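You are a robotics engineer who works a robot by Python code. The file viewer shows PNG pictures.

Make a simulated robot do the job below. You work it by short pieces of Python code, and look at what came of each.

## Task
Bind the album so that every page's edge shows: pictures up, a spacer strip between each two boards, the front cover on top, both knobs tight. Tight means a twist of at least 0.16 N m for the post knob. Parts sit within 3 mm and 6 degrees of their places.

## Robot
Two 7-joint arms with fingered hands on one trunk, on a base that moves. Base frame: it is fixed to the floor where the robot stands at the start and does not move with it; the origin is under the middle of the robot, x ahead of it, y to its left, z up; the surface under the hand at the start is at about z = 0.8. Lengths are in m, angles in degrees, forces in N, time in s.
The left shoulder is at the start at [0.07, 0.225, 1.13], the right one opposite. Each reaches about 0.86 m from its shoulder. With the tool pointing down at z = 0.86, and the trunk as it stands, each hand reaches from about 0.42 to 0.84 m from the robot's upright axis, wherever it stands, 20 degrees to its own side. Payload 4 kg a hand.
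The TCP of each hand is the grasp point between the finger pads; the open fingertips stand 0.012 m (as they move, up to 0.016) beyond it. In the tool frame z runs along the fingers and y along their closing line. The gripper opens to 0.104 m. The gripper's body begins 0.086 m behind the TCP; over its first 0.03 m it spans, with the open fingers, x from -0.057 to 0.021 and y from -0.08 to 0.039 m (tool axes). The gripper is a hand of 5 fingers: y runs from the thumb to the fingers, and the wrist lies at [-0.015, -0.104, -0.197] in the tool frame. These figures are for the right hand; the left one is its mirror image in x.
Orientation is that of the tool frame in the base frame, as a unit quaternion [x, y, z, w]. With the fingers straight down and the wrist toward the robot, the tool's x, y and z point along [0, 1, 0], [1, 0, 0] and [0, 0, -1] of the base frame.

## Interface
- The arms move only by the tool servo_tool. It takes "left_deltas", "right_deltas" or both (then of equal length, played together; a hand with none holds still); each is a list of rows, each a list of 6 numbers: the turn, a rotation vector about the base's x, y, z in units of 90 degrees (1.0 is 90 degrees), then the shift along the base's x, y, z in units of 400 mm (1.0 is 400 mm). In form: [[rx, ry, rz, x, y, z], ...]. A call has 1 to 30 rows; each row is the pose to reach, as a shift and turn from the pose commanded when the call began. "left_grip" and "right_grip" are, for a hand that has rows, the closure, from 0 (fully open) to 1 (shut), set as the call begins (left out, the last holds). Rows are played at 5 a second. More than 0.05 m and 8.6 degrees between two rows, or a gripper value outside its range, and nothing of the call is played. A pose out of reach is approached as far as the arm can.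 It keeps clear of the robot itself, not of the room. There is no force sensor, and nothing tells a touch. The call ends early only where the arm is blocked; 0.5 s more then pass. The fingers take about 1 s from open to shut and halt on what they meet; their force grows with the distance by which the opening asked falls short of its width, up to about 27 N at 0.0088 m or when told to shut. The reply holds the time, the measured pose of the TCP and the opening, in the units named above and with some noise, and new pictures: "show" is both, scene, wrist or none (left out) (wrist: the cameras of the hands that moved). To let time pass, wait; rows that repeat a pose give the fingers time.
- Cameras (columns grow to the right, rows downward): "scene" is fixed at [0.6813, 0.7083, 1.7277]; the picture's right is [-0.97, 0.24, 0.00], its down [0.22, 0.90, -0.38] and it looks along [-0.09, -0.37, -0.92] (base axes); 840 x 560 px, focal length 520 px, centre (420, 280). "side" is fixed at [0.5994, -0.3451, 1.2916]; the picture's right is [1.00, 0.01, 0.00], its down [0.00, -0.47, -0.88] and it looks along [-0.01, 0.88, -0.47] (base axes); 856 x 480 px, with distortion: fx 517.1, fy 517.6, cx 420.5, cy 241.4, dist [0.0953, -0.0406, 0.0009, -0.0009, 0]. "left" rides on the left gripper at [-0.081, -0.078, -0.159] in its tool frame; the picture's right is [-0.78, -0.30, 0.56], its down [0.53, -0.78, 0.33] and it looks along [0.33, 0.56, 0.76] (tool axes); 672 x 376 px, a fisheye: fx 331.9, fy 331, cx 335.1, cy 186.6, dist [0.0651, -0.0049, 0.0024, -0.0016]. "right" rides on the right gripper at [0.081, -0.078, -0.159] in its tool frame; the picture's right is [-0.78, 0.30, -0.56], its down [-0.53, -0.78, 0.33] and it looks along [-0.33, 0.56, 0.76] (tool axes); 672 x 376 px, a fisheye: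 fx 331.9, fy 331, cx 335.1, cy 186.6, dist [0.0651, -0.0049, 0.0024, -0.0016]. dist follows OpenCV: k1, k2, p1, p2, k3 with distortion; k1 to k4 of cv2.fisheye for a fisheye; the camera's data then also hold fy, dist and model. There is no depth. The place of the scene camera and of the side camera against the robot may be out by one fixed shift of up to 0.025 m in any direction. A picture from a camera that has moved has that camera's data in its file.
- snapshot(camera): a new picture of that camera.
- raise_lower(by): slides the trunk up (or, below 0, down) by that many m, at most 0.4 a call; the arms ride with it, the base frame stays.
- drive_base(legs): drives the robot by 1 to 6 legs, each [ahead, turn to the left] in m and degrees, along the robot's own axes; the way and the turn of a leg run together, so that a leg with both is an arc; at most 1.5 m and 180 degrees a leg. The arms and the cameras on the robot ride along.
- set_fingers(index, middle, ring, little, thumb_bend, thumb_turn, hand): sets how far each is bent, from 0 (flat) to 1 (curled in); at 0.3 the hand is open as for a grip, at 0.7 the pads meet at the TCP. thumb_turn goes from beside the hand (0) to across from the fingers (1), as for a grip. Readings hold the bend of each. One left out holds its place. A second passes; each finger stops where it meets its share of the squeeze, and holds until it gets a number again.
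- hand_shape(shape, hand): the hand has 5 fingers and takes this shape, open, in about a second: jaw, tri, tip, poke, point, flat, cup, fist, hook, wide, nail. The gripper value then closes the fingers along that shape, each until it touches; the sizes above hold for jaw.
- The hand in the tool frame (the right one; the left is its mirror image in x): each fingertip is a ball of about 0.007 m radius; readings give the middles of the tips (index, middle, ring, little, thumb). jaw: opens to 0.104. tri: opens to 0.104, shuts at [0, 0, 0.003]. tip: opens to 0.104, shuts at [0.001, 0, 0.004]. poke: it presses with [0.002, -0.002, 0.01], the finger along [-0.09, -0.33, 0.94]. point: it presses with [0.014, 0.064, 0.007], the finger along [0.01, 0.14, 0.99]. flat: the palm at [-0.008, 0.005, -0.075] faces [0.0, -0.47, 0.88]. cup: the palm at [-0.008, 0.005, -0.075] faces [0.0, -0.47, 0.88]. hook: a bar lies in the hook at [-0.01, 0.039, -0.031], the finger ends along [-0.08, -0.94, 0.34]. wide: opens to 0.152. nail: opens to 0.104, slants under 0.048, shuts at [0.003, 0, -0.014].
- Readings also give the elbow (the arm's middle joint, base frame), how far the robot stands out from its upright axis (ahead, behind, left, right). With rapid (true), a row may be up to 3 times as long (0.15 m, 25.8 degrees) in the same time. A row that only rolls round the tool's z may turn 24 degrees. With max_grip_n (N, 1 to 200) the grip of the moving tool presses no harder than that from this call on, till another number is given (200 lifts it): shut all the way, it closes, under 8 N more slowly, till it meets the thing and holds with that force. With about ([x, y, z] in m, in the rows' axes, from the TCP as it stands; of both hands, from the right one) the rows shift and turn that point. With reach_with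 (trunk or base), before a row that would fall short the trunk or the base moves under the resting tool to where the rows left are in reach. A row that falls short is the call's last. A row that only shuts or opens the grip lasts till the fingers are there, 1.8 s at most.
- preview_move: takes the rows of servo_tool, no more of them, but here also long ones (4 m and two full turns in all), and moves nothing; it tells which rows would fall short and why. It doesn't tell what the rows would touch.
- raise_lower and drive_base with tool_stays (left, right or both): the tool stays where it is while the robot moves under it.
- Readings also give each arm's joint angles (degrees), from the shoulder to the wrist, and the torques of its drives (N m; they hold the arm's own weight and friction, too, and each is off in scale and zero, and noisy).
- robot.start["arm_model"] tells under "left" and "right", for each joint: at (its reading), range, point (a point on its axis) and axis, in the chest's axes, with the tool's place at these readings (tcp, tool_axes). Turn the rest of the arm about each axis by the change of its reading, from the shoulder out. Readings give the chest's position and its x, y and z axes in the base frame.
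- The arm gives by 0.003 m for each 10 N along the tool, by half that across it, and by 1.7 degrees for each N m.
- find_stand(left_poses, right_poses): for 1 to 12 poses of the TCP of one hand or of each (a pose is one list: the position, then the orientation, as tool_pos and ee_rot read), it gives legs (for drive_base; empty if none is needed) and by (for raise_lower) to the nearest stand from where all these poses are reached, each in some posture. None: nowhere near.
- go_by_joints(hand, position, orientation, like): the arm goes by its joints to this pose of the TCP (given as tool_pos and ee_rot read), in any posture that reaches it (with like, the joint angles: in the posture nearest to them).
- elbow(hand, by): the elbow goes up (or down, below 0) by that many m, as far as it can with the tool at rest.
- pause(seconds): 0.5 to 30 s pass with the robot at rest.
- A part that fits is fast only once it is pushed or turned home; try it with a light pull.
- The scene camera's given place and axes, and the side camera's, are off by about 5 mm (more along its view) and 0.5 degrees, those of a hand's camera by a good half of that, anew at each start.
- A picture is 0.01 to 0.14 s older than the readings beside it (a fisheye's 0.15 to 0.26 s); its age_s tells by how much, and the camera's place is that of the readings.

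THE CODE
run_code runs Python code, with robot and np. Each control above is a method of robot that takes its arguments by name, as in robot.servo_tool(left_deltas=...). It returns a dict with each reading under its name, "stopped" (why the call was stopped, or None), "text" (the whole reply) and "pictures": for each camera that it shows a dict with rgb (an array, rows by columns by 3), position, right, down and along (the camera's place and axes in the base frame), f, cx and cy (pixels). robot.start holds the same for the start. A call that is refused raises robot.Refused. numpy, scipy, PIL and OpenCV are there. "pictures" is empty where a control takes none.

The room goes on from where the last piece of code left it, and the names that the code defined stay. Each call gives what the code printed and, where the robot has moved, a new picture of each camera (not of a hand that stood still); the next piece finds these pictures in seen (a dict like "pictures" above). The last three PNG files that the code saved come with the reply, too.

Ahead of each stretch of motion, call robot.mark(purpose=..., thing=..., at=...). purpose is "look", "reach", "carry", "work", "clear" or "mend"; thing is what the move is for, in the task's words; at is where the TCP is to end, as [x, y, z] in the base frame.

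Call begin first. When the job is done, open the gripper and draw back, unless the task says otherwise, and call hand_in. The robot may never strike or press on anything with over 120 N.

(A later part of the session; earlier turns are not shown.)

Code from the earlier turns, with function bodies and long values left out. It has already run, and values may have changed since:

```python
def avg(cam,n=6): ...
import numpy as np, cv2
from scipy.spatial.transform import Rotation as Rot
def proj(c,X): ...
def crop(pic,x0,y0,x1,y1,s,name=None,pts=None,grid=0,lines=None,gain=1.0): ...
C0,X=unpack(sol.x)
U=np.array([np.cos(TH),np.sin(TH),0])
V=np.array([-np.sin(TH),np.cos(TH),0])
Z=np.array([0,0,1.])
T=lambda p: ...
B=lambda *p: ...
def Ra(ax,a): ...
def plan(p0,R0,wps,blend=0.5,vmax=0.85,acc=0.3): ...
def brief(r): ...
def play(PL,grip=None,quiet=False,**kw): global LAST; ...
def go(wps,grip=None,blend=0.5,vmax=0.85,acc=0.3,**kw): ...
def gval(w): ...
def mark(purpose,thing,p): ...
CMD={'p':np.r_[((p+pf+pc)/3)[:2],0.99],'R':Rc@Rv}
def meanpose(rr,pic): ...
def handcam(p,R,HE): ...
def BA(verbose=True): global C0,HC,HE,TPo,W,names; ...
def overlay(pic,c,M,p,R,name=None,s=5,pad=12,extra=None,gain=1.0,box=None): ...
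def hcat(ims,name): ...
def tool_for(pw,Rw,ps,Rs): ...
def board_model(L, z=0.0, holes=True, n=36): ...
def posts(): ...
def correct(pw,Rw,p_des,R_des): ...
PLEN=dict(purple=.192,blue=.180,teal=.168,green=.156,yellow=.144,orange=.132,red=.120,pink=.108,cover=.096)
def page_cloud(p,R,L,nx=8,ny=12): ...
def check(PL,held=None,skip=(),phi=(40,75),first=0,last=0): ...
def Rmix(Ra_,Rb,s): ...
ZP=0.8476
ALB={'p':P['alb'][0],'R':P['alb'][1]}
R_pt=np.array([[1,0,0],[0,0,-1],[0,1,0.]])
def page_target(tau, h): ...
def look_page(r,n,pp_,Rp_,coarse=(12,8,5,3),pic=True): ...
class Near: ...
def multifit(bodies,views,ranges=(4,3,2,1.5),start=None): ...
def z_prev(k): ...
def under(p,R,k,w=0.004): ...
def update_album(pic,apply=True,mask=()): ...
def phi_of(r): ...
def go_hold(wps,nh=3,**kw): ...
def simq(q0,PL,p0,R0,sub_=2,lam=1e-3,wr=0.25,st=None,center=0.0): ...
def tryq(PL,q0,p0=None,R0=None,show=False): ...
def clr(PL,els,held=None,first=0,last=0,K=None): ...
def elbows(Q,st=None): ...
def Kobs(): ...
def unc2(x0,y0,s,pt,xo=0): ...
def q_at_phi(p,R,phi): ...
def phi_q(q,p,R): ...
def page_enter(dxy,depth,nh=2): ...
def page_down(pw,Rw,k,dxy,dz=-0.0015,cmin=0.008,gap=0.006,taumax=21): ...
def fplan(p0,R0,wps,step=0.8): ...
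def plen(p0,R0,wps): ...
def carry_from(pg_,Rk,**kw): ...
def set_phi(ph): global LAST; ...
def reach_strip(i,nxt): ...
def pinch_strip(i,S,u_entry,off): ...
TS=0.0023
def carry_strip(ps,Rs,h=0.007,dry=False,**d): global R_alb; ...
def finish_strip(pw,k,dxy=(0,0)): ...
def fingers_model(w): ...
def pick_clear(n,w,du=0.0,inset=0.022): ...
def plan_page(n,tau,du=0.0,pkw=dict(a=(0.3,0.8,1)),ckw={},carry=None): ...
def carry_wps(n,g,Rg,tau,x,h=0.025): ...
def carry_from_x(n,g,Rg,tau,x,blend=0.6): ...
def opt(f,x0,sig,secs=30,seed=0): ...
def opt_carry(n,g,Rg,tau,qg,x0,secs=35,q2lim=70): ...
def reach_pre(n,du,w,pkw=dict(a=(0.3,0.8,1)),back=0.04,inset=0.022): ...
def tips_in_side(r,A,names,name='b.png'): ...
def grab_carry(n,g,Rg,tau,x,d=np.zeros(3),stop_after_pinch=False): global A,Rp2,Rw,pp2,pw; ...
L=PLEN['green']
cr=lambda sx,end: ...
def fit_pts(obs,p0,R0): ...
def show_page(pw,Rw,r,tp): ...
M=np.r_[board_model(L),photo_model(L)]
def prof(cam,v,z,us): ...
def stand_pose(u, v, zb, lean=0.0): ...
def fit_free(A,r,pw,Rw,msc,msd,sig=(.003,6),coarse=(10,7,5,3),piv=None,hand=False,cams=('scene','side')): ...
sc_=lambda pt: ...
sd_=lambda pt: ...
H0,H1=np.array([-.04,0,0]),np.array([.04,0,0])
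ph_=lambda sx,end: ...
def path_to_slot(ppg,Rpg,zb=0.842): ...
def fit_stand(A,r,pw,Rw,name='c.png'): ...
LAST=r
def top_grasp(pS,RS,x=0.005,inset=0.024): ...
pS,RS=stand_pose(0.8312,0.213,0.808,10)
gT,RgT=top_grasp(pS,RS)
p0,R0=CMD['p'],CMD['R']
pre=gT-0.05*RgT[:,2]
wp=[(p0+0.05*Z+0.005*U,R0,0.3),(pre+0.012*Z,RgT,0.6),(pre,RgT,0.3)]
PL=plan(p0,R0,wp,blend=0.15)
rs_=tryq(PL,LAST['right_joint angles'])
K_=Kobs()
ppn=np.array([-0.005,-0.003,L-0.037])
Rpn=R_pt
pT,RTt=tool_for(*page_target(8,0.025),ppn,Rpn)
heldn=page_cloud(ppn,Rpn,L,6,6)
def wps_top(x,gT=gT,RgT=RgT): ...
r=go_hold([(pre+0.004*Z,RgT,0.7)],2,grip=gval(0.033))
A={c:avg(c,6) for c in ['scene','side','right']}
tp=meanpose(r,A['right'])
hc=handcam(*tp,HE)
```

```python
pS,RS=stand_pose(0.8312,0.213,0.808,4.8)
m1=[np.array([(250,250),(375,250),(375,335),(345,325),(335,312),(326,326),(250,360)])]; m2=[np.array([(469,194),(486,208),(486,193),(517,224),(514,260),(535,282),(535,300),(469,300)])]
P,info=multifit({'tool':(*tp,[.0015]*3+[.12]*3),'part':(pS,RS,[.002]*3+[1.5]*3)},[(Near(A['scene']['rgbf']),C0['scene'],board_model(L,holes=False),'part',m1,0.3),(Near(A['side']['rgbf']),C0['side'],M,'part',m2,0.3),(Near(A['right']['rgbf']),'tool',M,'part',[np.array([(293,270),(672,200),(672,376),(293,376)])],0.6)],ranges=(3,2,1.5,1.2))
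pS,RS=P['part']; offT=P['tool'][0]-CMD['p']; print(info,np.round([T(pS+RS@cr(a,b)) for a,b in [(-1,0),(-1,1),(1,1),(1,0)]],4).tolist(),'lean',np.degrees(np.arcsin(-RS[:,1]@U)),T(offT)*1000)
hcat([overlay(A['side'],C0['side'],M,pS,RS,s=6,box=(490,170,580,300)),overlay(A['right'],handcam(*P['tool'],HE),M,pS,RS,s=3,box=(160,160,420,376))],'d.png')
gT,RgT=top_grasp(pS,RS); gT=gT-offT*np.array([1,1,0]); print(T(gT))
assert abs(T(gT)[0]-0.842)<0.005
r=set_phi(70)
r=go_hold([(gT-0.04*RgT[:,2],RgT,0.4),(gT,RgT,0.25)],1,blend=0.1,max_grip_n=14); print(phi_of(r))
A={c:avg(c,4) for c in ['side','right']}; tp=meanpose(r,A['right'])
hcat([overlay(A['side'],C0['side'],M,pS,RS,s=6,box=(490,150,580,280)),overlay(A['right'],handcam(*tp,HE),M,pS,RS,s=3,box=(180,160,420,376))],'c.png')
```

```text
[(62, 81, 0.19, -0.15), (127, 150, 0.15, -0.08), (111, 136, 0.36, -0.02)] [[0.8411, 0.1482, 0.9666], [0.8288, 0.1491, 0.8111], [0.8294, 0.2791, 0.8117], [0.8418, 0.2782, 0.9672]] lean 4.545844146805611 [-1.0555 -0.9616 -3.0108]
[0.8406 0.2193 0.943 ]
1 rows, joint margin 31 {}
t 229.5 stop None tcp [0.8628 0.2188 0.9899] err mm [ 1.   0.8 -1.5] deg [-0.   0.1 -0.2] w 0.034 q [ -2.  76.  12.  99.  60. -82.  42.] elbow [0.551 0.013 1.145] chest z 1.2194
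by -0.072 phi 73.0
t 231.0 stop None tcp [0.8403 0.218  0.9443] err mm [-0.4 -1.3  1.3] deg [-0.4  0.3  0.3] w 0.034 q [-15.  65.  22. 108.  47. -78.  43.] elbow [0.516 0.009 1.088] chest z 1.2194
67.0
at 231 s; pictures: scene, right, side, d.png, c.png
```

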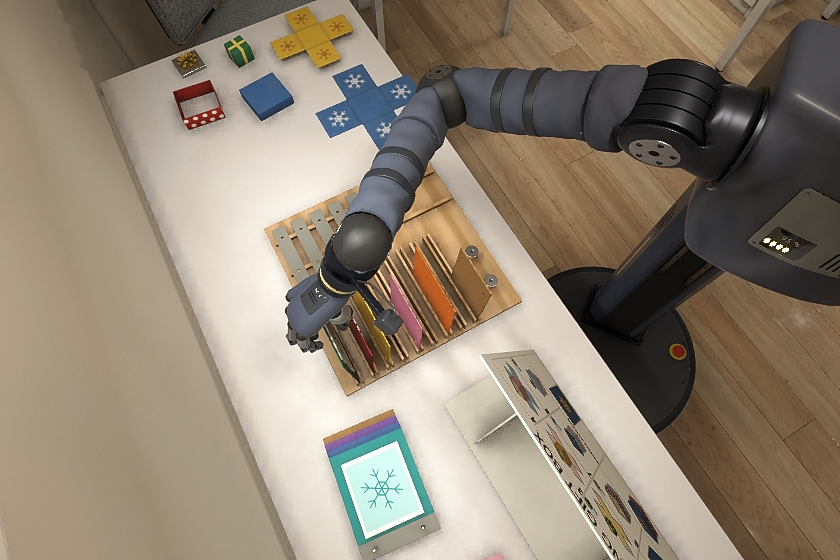

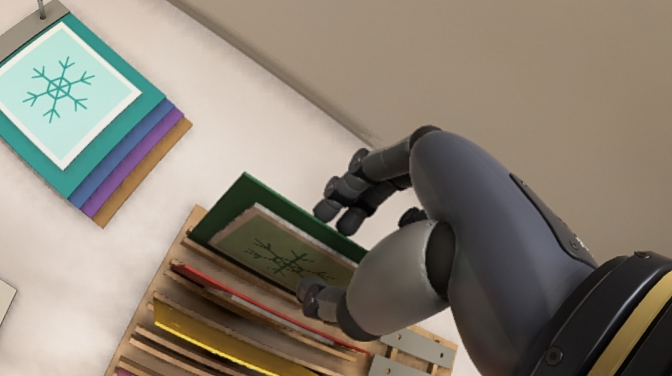

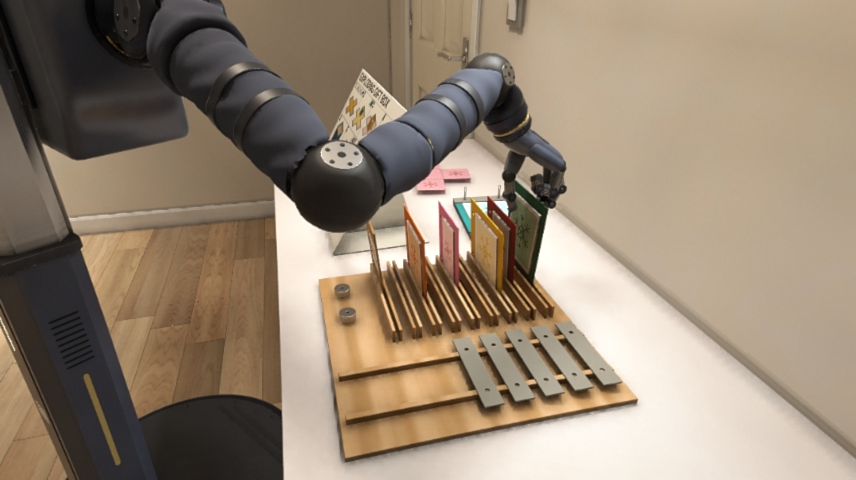

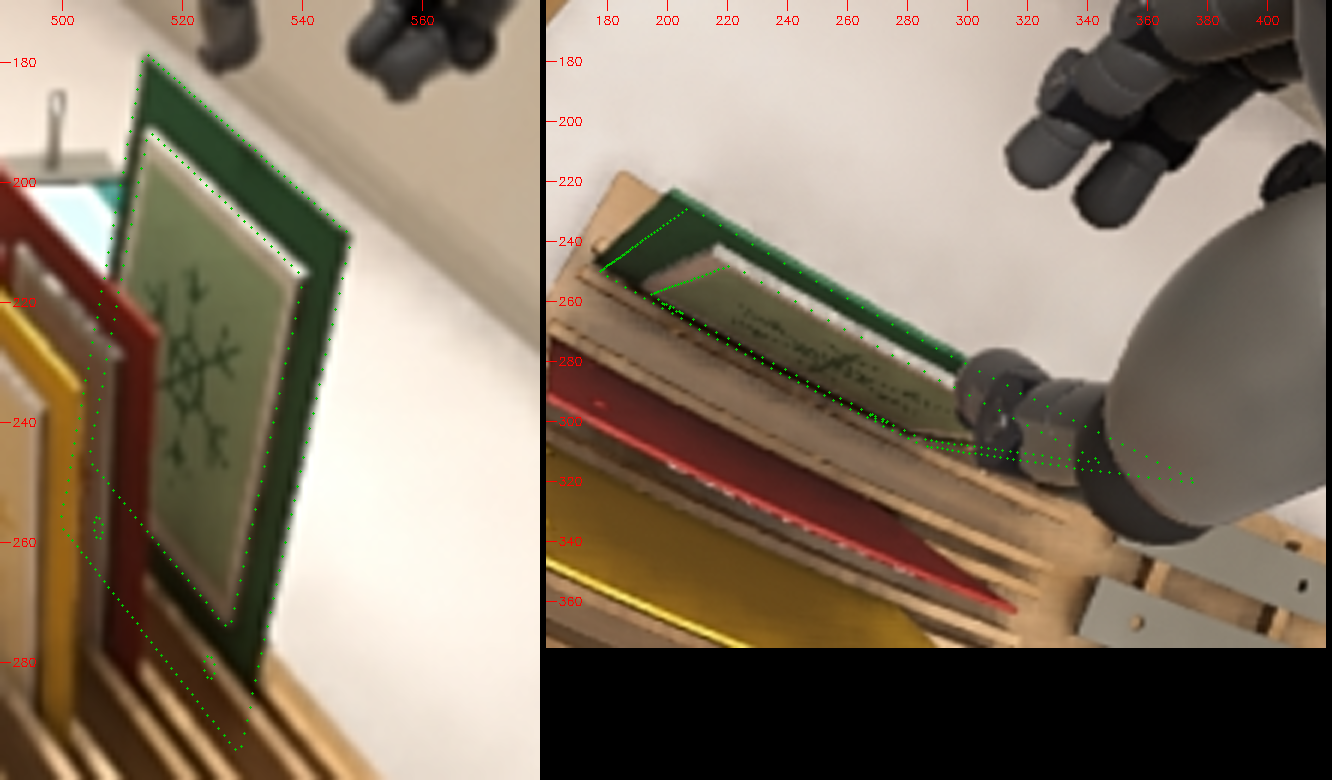

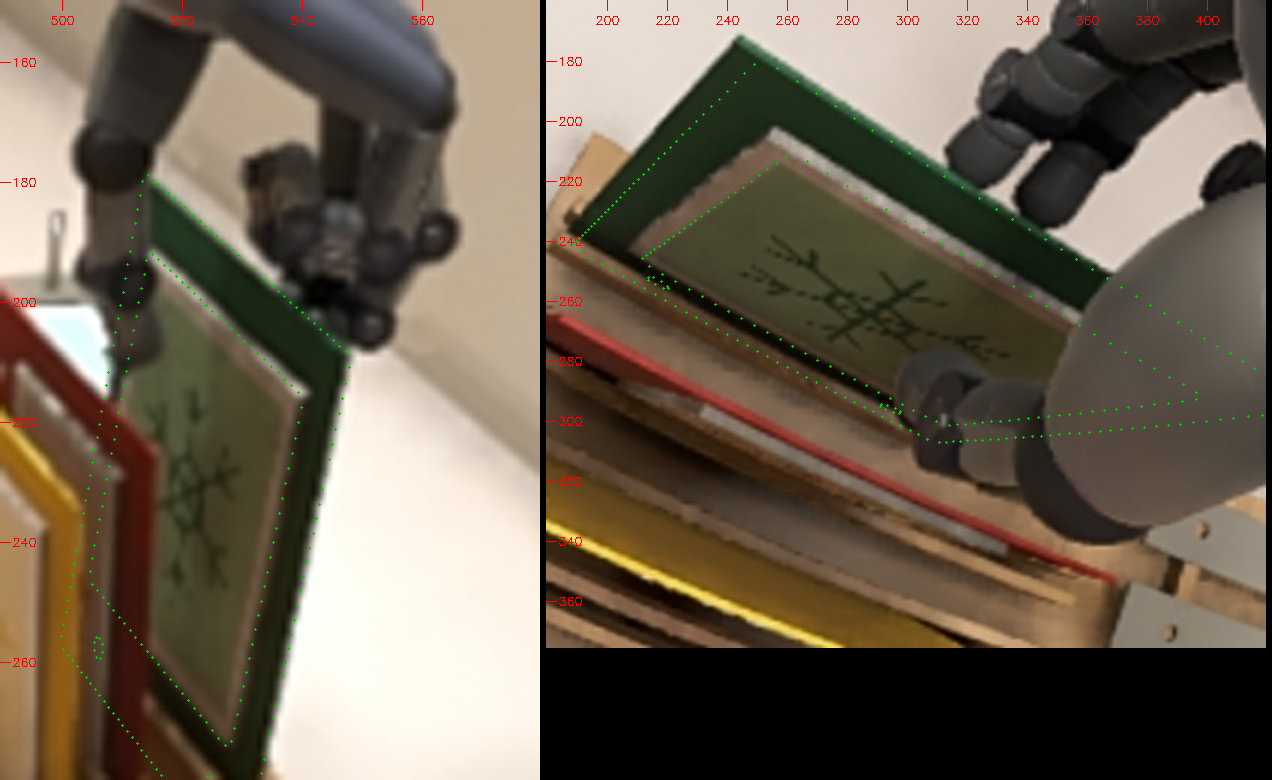

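```python
def limited_pinch(d=np.zeros(3),lim=(0.72,0.72,0.715),N=14):
    global LAST
    r=play([(CMD['p']+d,CMD['R'])]*3,grip=gval(0.008),max_grip_n=N); print([r['right_fingertips'][j] for j in (0,1,4)],r['right_bend'])
    r=robot.set_fingers(hand='right',index=lim[0],middle=lim[1],thumb_bend=lim[2]); LAST=r; brief(r); print([r['right_fingertips'][j] for j in (0,1,4)],r['right_bend']); return r
r=limited_pinch(0.002*RgT[:,2])
A={c:avg(c,4) for c in ['side','right']}
hcat([crop(A['side'],490,150,580,280,6),crop(A['right'],180,160,420,376,3)],'c.png')
```

```text
t 232.1 stop None tcp [0.8413 0.2196 0.9421] err mm [0.9 0.2 1.1] deg [ 0.2 -0.   0.1] w 0.0113 q [-15.  65.  22. 108.  47. -78.  43.] elbow [0.516 0.011 1.09 ] chest z 1.2194
[[0.0084, 0.0083, 0.0034], [-0.009, 0.0098, 0.0033], [0.0009, -0.0114, 0.0022]] [0.69, 0.69, 0.96, 0.97, 0.65, 1.0]
t 233.0 stop None tcp [0.8412 0.2198 0.9419] err mm [0.7 0.5 0.9] deg [0.3 0.  0.1] w 0.0011 q [-15.  65.  22. 108.  47. -78.  43.] elbow [0.516 0.011 1.09 ] chest z 1.2193
[[0.0049, 0.0017, 0.0027], [-0.011, 0.0021, -0.0007], [-0.0018, -0.0122, 0.0044]] [0.72, 0.72, 0.98, 0.99, 0.7, 1.0]
at 233 s; pictures: scene, right, side, c.png
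```

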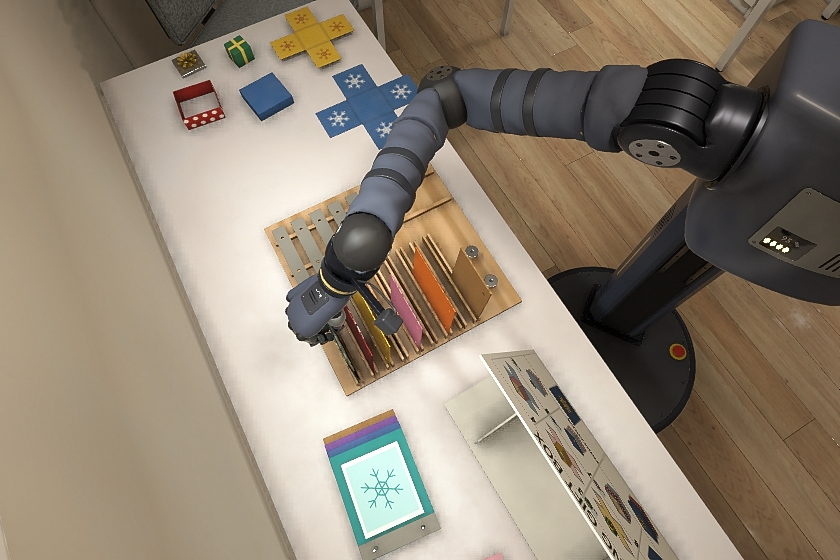

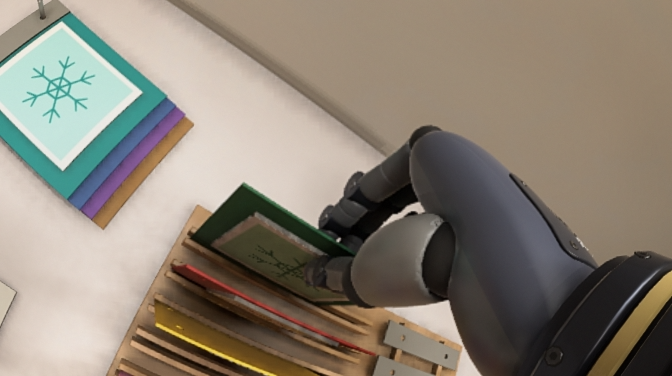

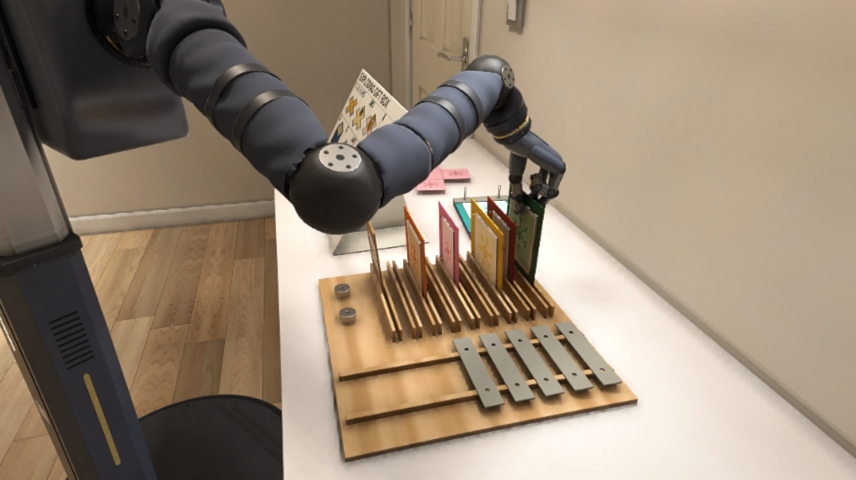

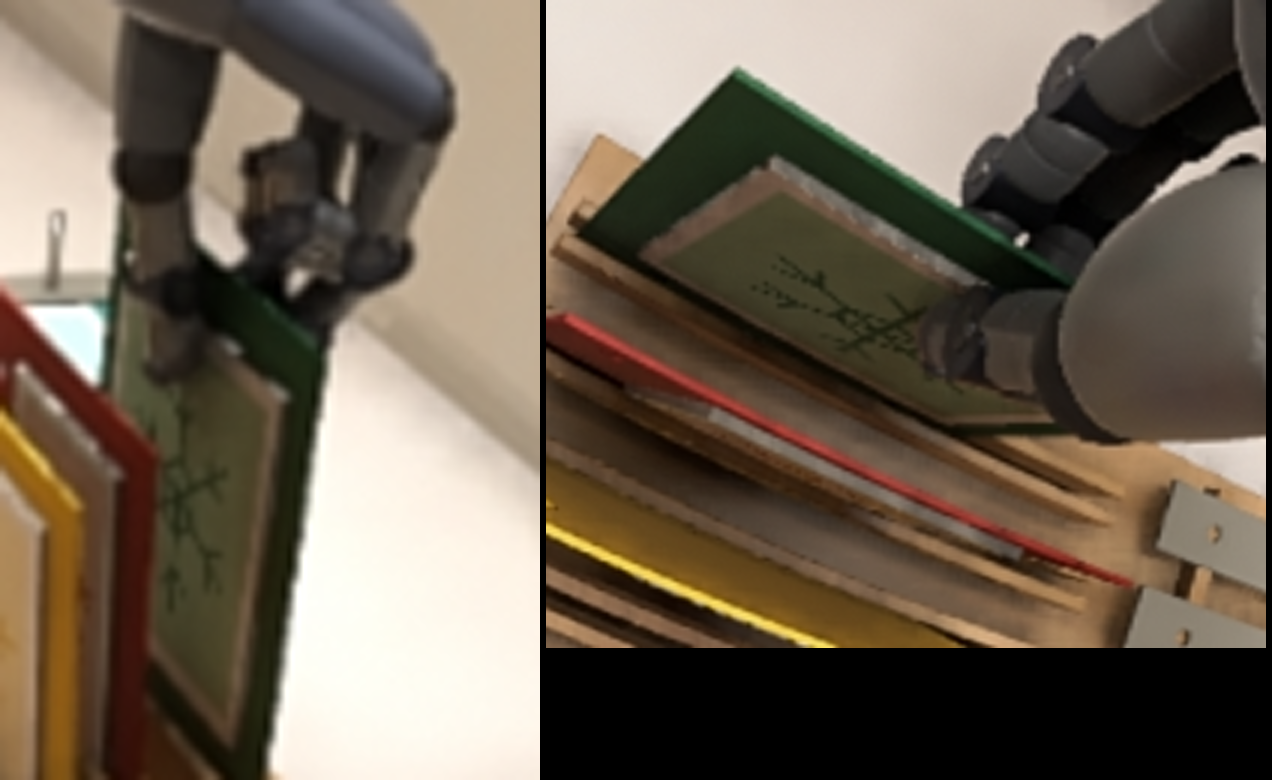

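```python
mark('carry','green page',pT)
r=go_hold([(CMD['p']+0.036*(Z+0.04*U),CMD['R'],0.25)],2); print([r['right_fingertips'][j] for j in (0,1,4)],r['right_bend'])
A={c:avg(c,6) for c in ['scene','side','right']}; tp=meanpose(r,A['right']); hc=handcam(*tp,HE)
pw,Rw=stand_pose(0.832,0.217,0.844,2.0)
hcat([overlay(A['side'],C0['side'],M,pw,Rw,s=6,box=(490,150,580,290)),overlay(A['right'],hc,M,pw,Rw,s=3,box=(180,160,420,376))],'c.png')
```

```text
t 234.6 stop None tcp [0.8419 0.2211 0.9786] err mm [0.  1.7 1.6] deg [ 0.2 -0.   0.1] w 0.0007 q [-13.  68.  25. 109.  50. -82.  42.] elbow [0.525 0.011 1.098] chest z 1.2194
[[0.0071, 0.0067, 0.0028], [-0.0113, 0.007, 0.0028], [0.0006, -0.0084, 0.0018]] [0.71, 0.7, 0.98, 0.99, 0.68, 1.0]
at 235 s; pictures: scene, right, side, c.png
```

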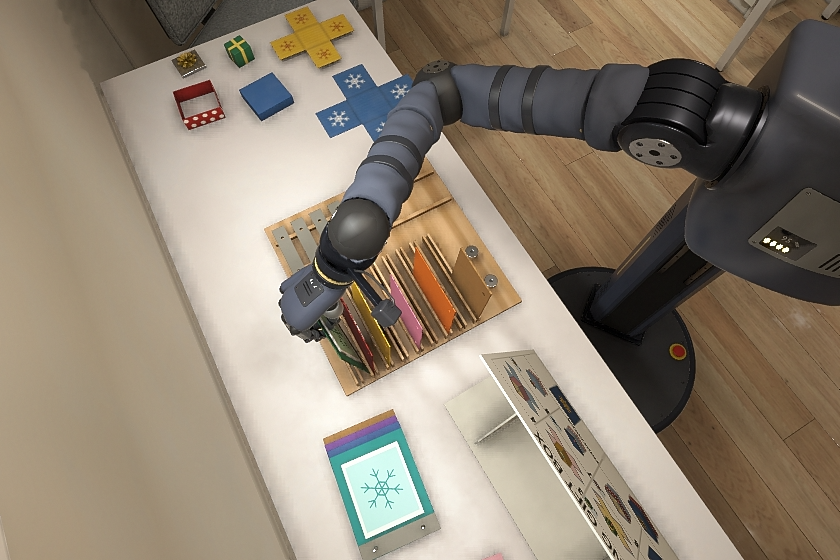

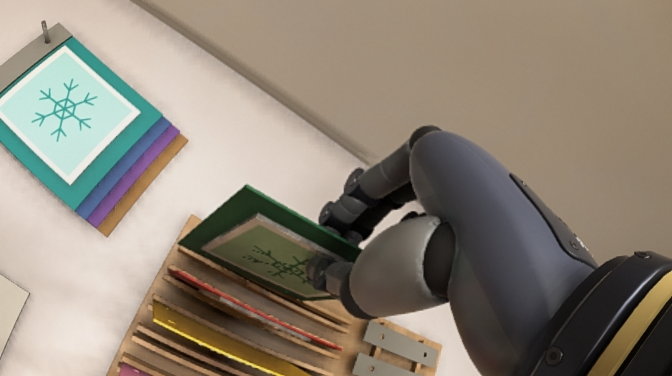

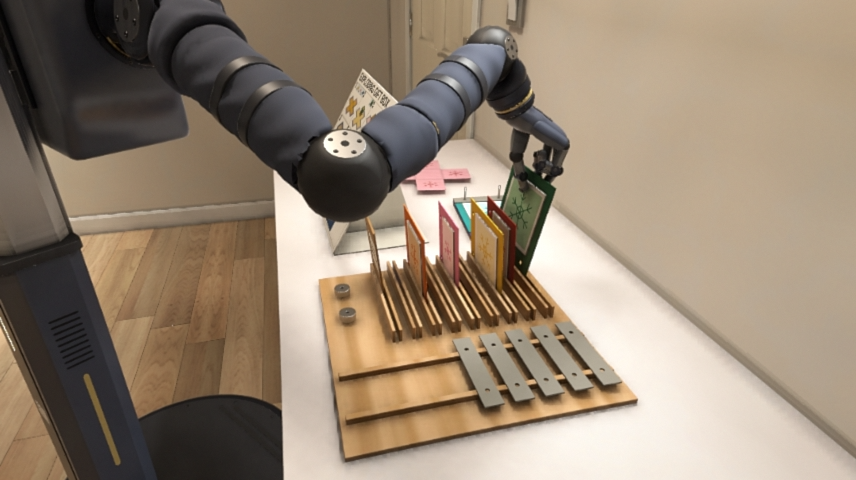

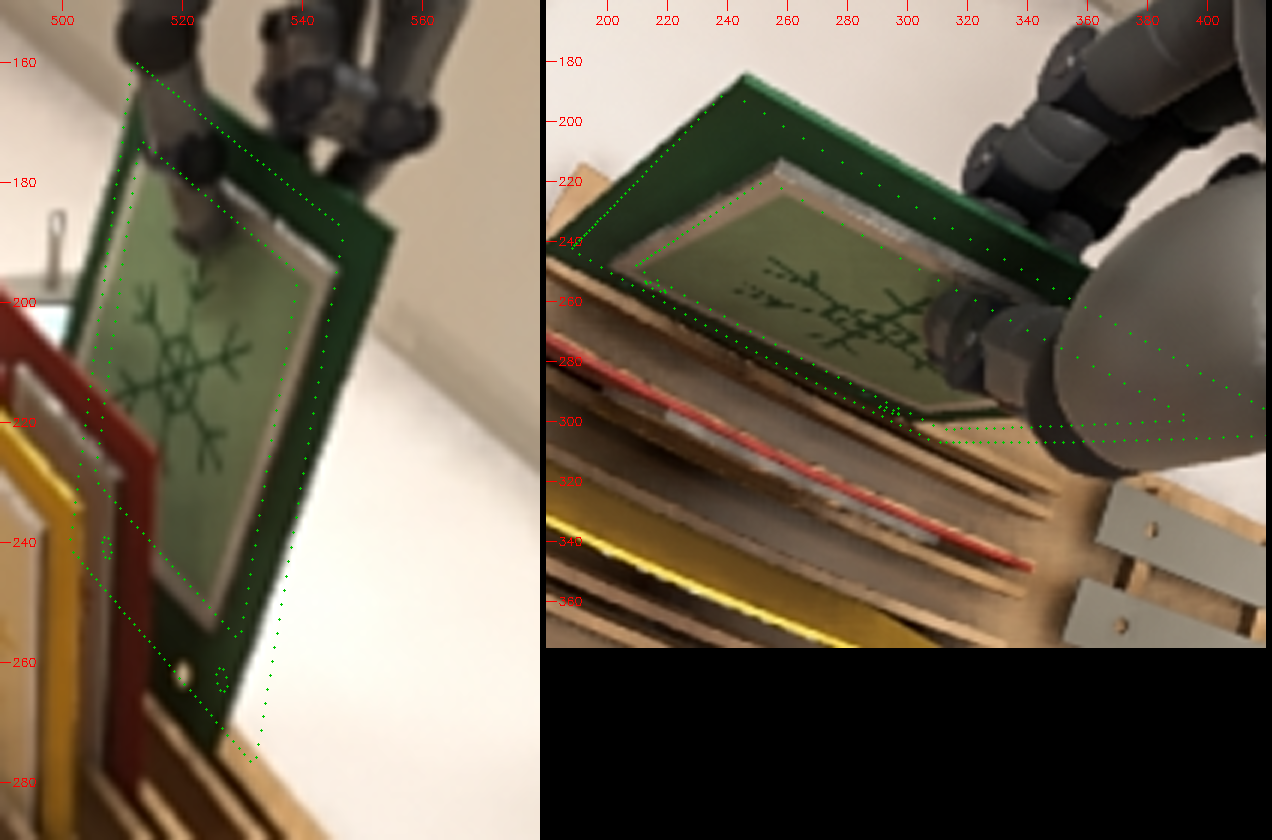

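```python
sd_=lambda pt: unc2(490,150,6,pt); rt_=lambda pt: unc2(180,160,3,pt,546)
obs=[(C0['side'],cr(-1,0),sd_((396,233))),(C0['side'],H0,sd_((182,674))),(C0['side'],ph_(-1,1),sd_((209,630))),(C0['side'],ph_(-1,0),sd_((331,272))),(hc,cr(1,0),rt_((744,80))),(hc,ph_(1,0),rt_((778,170))),(hc,ph_(1,1),rt_((612,267))),(hc,ph_(-1,1),rt_((925,415)))]
pw,Rw=fit_pts(obs,pw,Rw); ppn,Rpn=show_page(pw,Rw,r,tp); print(np.degrees(Rot.from_matrix(Rpn@R_pt.T).as_rotvec()))
pT,RTt=tool_for(*page_target(7,0.035),ppn,Rpn); heldn=page_cloud(ppn,Rpn,L,6,6); p0,R0=CMD['p'].copy(),CMD['R'].copy(); qg=np.array(r['right_joint angles']); K_=Kobs()
def wps_top(x): return [(B(x[0],x[1],x[2]),Ra(U,x[8])@Ra(V,x[9])@Rmix(R0,RTt,x[3])),(B(x[4],x[5],x[6]),Rmix(R0,RTt,x[7])),(pT,RTt,0.5)]
def f(x):
    w=wps_top(x); PL_=fplan(p0,R0,w); o,e=simq(qg,PL_,p0,R0,lam=0.02,sub_=1); c=clr(PL_[1:],elbows(o[1:]),heldn,0,0,K_)
    pen=sum(max(0,0.024-v[0]) for k_,v in c.items())*600; Lq=plen(p0,R0,w)
    return Lq+pen+0.5*max(0,o[:,1].max()-73)+0.03*o[-1,1]+200*max(0,e-0.003)+0.3*max(0,-108-o[:,5].min()),round(Lq,1),round(pen,1),round(o[:,1].max()),np.round(o[-1]).tolist(),{k_:v for k_,v in c.items() if v[0]<0.03}
xt=opt(f,[0.891,0.24,1.01,0.204,0.904,0.39,0.97,0.655,2.4,-3.4],[.015,.03,.015,.1,.01,.02,.015,.1,6,6],30)
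PL=plan(p0,R0,wps_top(xt),blend=0.5,vmax=0.7); rs_=tryq(PL,qg); o=rs_[1][0]; c=clr(PL,elbows(o),heldn,0,0,K_)
print(len(PL),[np.round(x[0][-1]).astype(int).tolist() for x in rs_],'maxq2',[round(x[0][:,1].max()) for x in rs_],{k_:v for k_,v in c.items() if v[0]<0.04},phi_q(o[-1],*PL[-1]))
for ta,h in [(7,0.003),(7,-0.008),(15,z_prev(4)+TS+0.006-ZP)]:
    p_,R_=tool_for(*page_target(ta,h),ppn,Rpn); print(ta,h,np.round(under(p_,R_,4)*1000,1),end=' '); check([(p_,R_)],phi=(phi_q(o[-1],*PL[-1]),))
```

```text
[-2.6  0.5  4.2 -1.1  3.7  0.3 -1.2  0.6  0.9 -0.9 -0.2 -0.1 -2.   2.  -0.7  0.9]
corners [[0.846, 0.152, 0.997], [0.831, 0.161, 0.842], [0.822, 0.29, 0.851], [0.838, 0.281, 1.006]]
in hand [ 0.003  -0.0041  0.1185] axes in tool [[1.0, -0.07, -0.05], [0.05, -0.02, 1.0], [-0.08, -1.0, -0.02]]
tips in page frame [[0.0092, -0.1155, -0.0092], [-0.0092, -0.1164, -0.0081], [-0.0186, -0.179, 0.0079], [-0.0289, -0.1846, 0.0103], [0.0039, -0.1165, 0.0064]]
[ 1.0415  2.857  -4.2826]
402 evals (np.float64(15.29538316343321), np.float64(14.0), 0, 73, [20.0, 44.0, 2.0, 71.0, 83.0, -81.0, 116.0], {'arm-rack': (0.024, 16), 'held-rack': (0.026, 5)}) [0.892, 0.192, 1.031, 0.24, 0.908, 0.42, 0.988, 0.85, 10.534, -3.198]
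24 [[20, 43, 3, 71, 81, -82, 116], [20, 43, 4, 71, 81, -83, 116], [20, 41, 6, 71, 79, -84, 116]] maxq2 [72, 72, 70] {'hand-rack': (0.031, 23), 'hand-wall': (0.038, 17), 'arm-rack': (0.02, 23), 'held-rack': (0.016, 0), 'held-posts': (0.034, 23)} 41.0
7 0.003 [33.3 20.  10.5 35. ] 1 rows, joint margin 35 {'arm-orange': (0.006, 0), 'arm-pink': (0.009, 0), 'arm-yellow': (0.013, 0), 'arm-red': (0.014, 0), 'arm-cover': (0.014, 0), 'hand-table': (0.016, 0), 'hand-red': (0.023, 0)}
7 -0.008 [22.3  9.  -0.5 24. ] 1 rows, joint margin 36 {'arm-orange': (0.002, 0), 'arm-pink': (0.003, 0), 'hand-table': (0.005, 0), 'arm-yellow': (0.005, 0), 'arm-red': (0.005, 0), 'arm-cover': (0.01, 0), 'hand-red': (0.022, 0)}
15 -0.023600000000000065 [22.8 10.9  5.4 35.7] 1 rows, joint margin 33 {'hand-table': (0.011, 0), 'arm-orange': (0.012, 0), 'arm-cover': (0.016, 0), 'arm-pink': (0.017, 0), 'arm-yellow': (0.022, 0), 'arm-red': (0.025, 0), 'hand-red': (0.028, 0)}
at 235 s; pictures: none, as the robot has not moved
```

```python
ppn=np.array([0.001,-0.007,0.1185]); Rpn=Rot.from_rotvec(np.radians([3,1.5,-3])).as_matrix()@R_pt; heldn=page_cloud(ppn,Rpn,L,6,6)
pT,RTt=tool_for(*page_target(12,0.035),ppn,Rpn); pL,RL=tool_for(*page_target(12,-0.008),ppn,Rpn)
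def f(x):
    w=wps_top(x); PL_=fplan(p0,R0,w+[(pL,RL)]); o,e=simq(qg,PL_,p0,R0,lam=0.02,sub_=1); c=clr(PL_[1:-2],elbows(o[1:-2]),heldn,0,0,K_); c2=clr(PL_[-1:],elbows(o[-1:]),None,0,0,K_)['arm-rack'][0]
    pen=sum(max(0,0.024-v[0]) for k_,v in c.items())*600+max(0,0.022-c2)*500; Lq=plen(p0,R0,w)
    return Lq+pen+0.5*max(0,o[:,1].max()-77)+200*max(0,e-0.003)+0.3*max(0,-108-o[:,5].min()),round(Lq,1),round(pen,1),round(o[:,1].max()),np.round(o[-1]).tolist(),c2
xt=opt(f,xt,[.015,.03,.015,.1,.01,.02,.015,.1,6,6],30)
PL=plan(p0,R0,wps_top(xt),blend=0.5,vmax=0.65); rs_=tryq(PL,qg); o=rs_[1][0]; c=clr(PL,elbows(o),heldn,1,0,K_)
print(len(PL),[np.round(x[0][-1]).astype(int).tolist() for x in rs_],'maxq2',[round(x[0][:,1].max()) for x in rs_],{k_:v for k_,v in c.items() if v[0]<0.04},phi_q(o[-1],*PL[-1]))
assert all(x[0][:,1].max()<81 for x in rs_) and min(v[0] for v in c.values())>0.014
r=play(PL+[PL[-1]]*3); print([r['right_fingertips'][j] for j in (0,1,4)],r['right_bend'],phi_of(r))
n='green';k=4
pw,Rw,pp2,Rp2,A=look_page(r,n,ppn,Rpn)
```

```text
410 evals (np.float64(13.398890375483465), np.float64(13.4), 0, 77, [20.0, 44.0, -3.0, 72.0, 77.0, -78.0, 119.0], 0.022) [0.903, 0.129, 1.037, 0.363, 0.916, 0.426, 0.968, 0.882, 2.083, -4.648]
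24 [[21, 45, 0, 77, 76, -84, 124], [21, 45, 1, 77, 76, -84, 124], [22, 42, 5, 77, 72, -87, 123]] maxq2 [76, 76, 73] {'hand-rack': (0.037, 23), 'hand-wall': (0.037, 18), 'arm-rack': (0.034, 23), 'held-rack': (0.021, 1), 'held-posts': (0.033, 23)} 44.0
t 240.1 stop None tcp [0.8774 0.4177 0.9076] err mm [-0.6  0.5  0.1] deg [0.3 0.  0.3] w 0.0006 q [ 21.  46.  -0.  76.  77. -83. 123.] elbow [0.574 0.133 1.013] chest z 1.2193
[[0.004, 0.0011, 0.0004], [-0.0114, 0.0012, -0.001], [-0.0011, -0.0127, 0.0034]] [0.72, 0.73, 0.98, 0.99, 0.7, 1.0] 44.0
[(30, 35, 0.3, -0.02), (162, 163, 0.11, 0.1)] tool [0.8783 0.4158 0.9035] shift [ 0.0011 -0.0015 -0.0035]
 page [0.8797 0.5266 0.8592] [-25.7    6.     2.54] holes [[-8.05, -8.38, 15.1], [-8.56, -6.81, 6.23]] in hand [-0.0064  0.015   0.1182] [-10.83  -1.3    2.89]
at 240 s; pictures: scene, right, side, a.png
```

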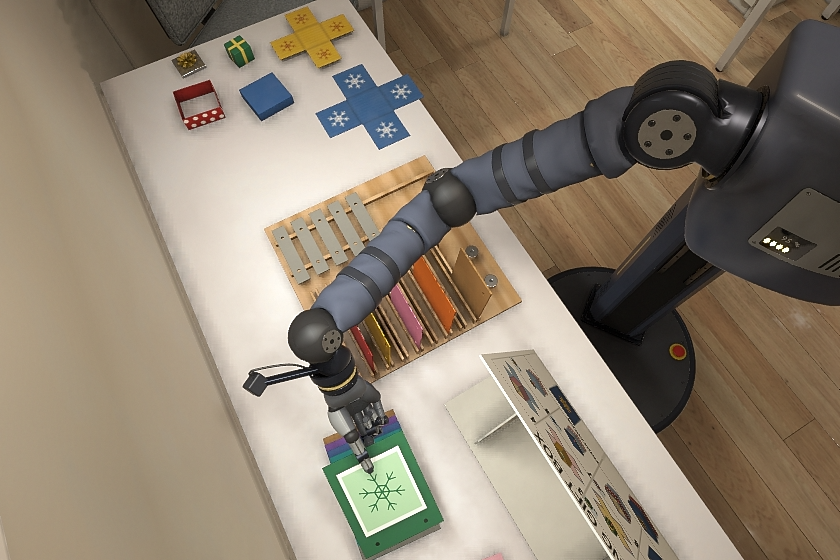

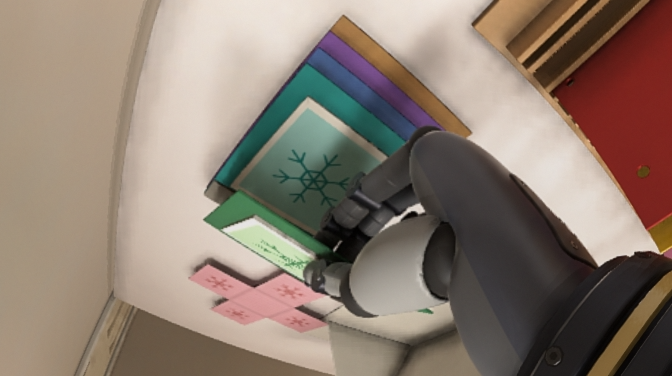

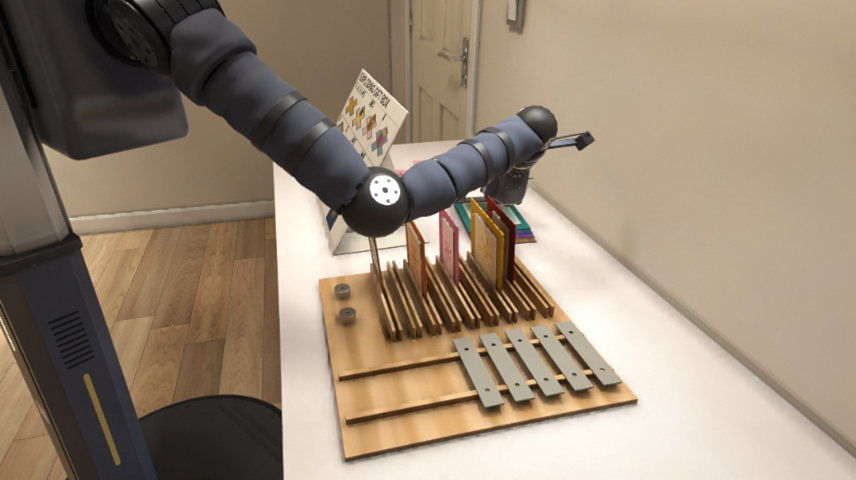

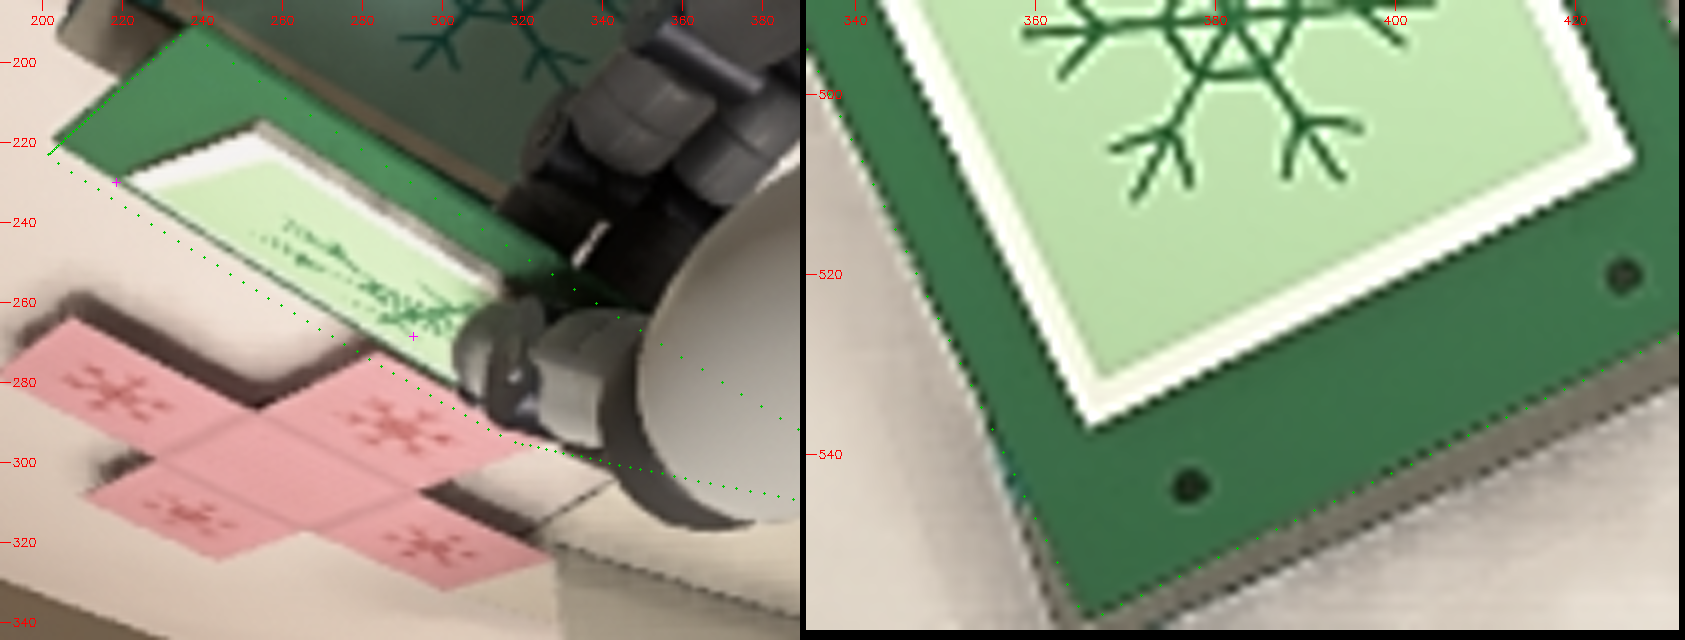

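```python
r=robot.set_fingers(hand='right',index=0.703,middle=0.703,thumb_bend=0.74); LAST=r; brief(r); print([r['right_fingertips'][j] for j in (0,1,4)],r['right_bend'])
pw,Rw,pp2,Rp2,A=look_page(r,n,np.array([-0.005,0.006,0.1185]),Rot.from_rotvec(np.radians([-5,-1.3,2])).as_matrix()@R_pt,coarse=(16,12,8,5,3))
```

```text
t 241.2 stop None tcp [0.8776 0.4179 0.9074] err mm [-0.3  0.7 -0.1] deg [ 0.2  0.  -0.2] w 0.0001 q [ 21.  46.  -0.  76.  77. -83. 124.] elbow [0.572 0.134 1.014] chest z 1.2193
[[0.0031, 0.0133, 0.0061], [-0.0114, 0.01, 0.0066], [0.0023, -0.0003, 0.001]] [0.61, 0.66, 0.98, 0.99, 0.74, 1.0]
[(43, 49, 0.33, -0.2), (128, 135, 0.12, -0.17)] tool [0.8773 0.4172 0.9071] shift [0.0002 0.0002 0.0001]
 page [0.8972 0.5384 0.8959] [-3.55 20.44 -4.99] holes [[10.18, 10.31, 61.19], [4.85, 2.63, 33.51]] in hand [ 0.008  -0.0212  0.1212] [11.5   3.19 17.7 ]
at 241 s; pictures: scene, side, a.png
```

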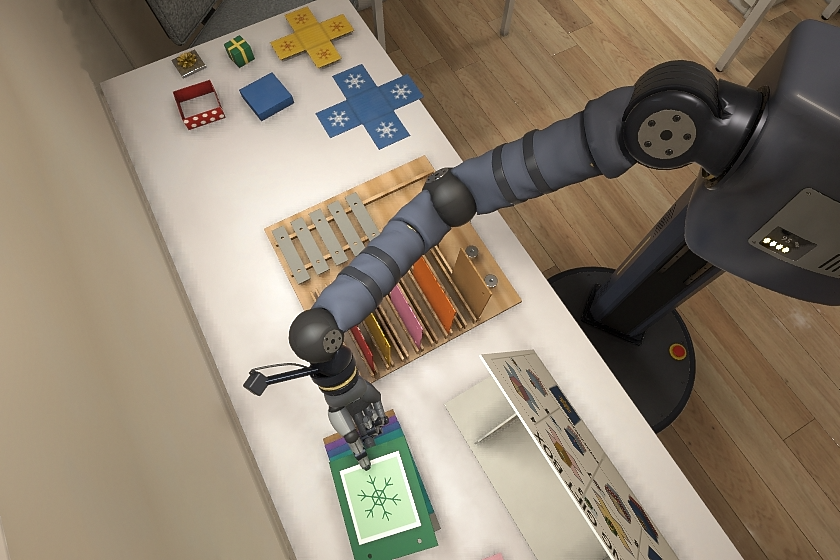

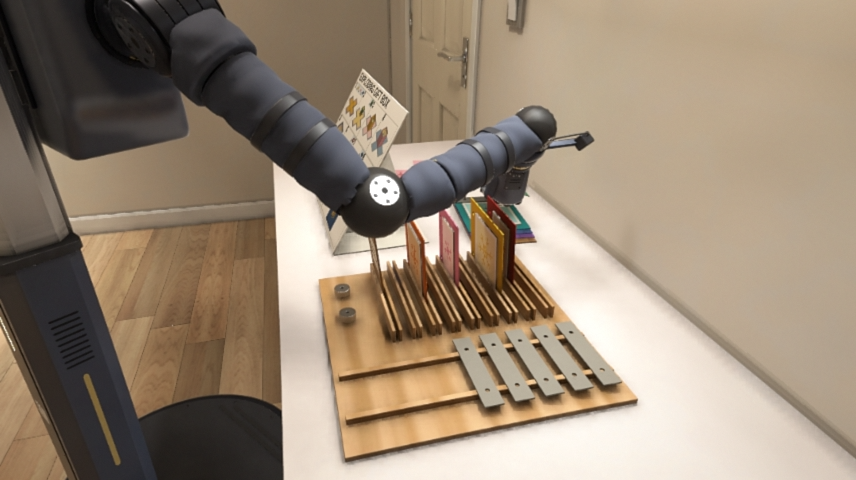

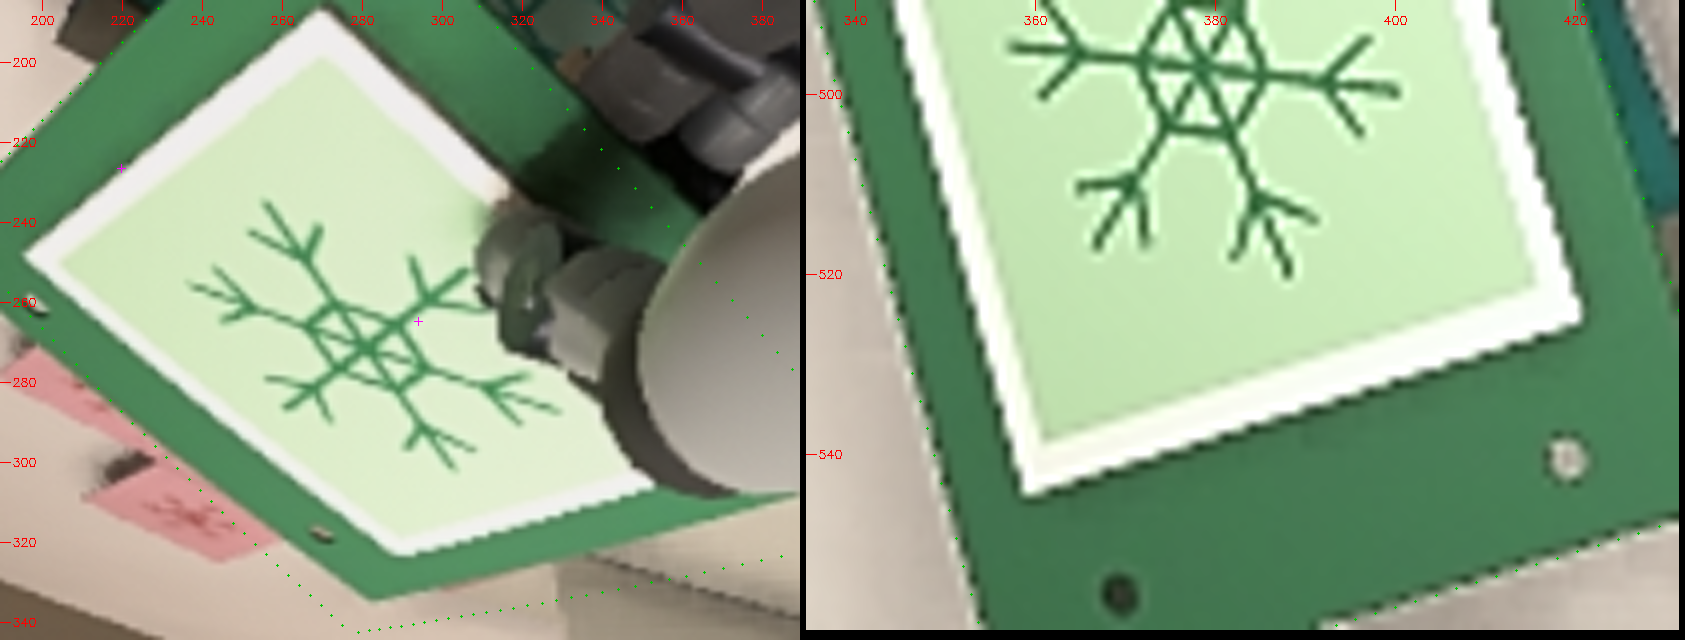

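```python
def pose_for(pw,Rw,tau,roll,h):
    R=ALB['R']@Ra([0,1,0],roll)@Ra([1,0,0],-tau); return correct(pw,Rw,np.r_[ALB['p'][:2],ZP+h]+R@np.array([0,0,0.001]),R)
qn=LAST['right_joint angles']
for roll in (2,6):
    ws=[pose_for(pw,Rw,7,roll,0.02),pose_for(pw,Rw,7,roll,-0.008),pose_for(pw,Rw,12,roll,z_prev(4)+TS+0.006-ZP)]; PL_=fplan(CMD['p'],CMD['R'],ws); o,e=simq(qn,PL_,CMD['p'],CMD['R'],lam=0.02)
    c=clr(PL_,elbows(o),None,0,0,Kobs()); print(roll,np.round(o[-1]),{k_:v for k_,v in c.items() if v[0]<0.04},[np.round(under(*w,4)*1000).tolist() for w in ws])
p_,R_=pose_for(pw,Rw,7,3,0.022)
r=go_hold([(p_,R_,0.4)],3); print([r['right_fingertips'][j] for j in (0,1,4)],r['right_bend'],phi_of(r))
pw,Rw,pp2,Rp2,A=look_page(r,n,pp2,Rp2,coarse=(14,10,7,5,3),pic=False)
def show_fit(A,r,pw,Rw,name='a.png'):
    tp=meanpose(r,A['right']); hc=handcam(*tp,HE); M_=board_model(PLEN[n],holes=False); uv=proj(C0['scene'],[ALB['p']])[0].astype(int)
    hcat([overlay(A['right'],hc,M_,pw,Rw,s=3,box=(160,140,420,376)),overlay(A['scene'],C0['scene'],M_,pw,Rw,s=9,box=(uv[0]-48,490,uv[0]+49,560),extra=proj(C0['scene'],np.array(posts())))],name)
show_fit(A,r,pw,Rw)
```

```text
2 [ 16.  46.  -5.  80.  65. -71. 113.] {'hand-rack': (0.008, 3), 'arm-rack': (0.017, 3)} [[52.0, 42.0, 42.0, 72.0], [24.0, 14.0, 14.0, 44.0], [19.0, 9.0, 13.0, 46.0]]
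6 [ 19.  45.  -6.  77.  67. -75. 112.] {'hand-rack': (0.015, 3), 'arm-rack': (0.019, 3)} [[53.0, 42.0, 42.0, 72.0], [25.0, 14.0, 14.0, 44.0], [20.0, 10.0, 13.0, 46.0]]
t 243.3 stop None tcp [0.8794 0.4121 0.8889] err mm [0.7 0.7 0.3] deg [-0.2  0.2 -0.1] w 0.0005 q [ 15.  47.  -1.  83.  70. -73. 114.] elbow [0.557 0.117 1.007] chest z 1.2193
[[0.0032, 0.0101, 0.0061], [-0.0111, 0.0069, 0.0044], [0.0005, -0.0049, 0.0017]] [0.65, 0.69, 0.98, 0.99, 0.72, 1.0] 48.0
[(85, 87, 0.15, -0.2), (144, 151, 0.13, 0.05)] tool [0.8789 0.4123 0.8892] shift [0.0001 0.0011 0.0006]
 page [0.8885 0.5313 0.8543] [-14.59  -1.85   0.44] holes [[0.08, -2.26, 4.51], [0.04, -1.33, 6.99]] in hand [ 0.0034 -0.0052  0.1242] [ 4.04  2.87 12.93]
at 243 s; pictures: scene, right, side, a.png
```

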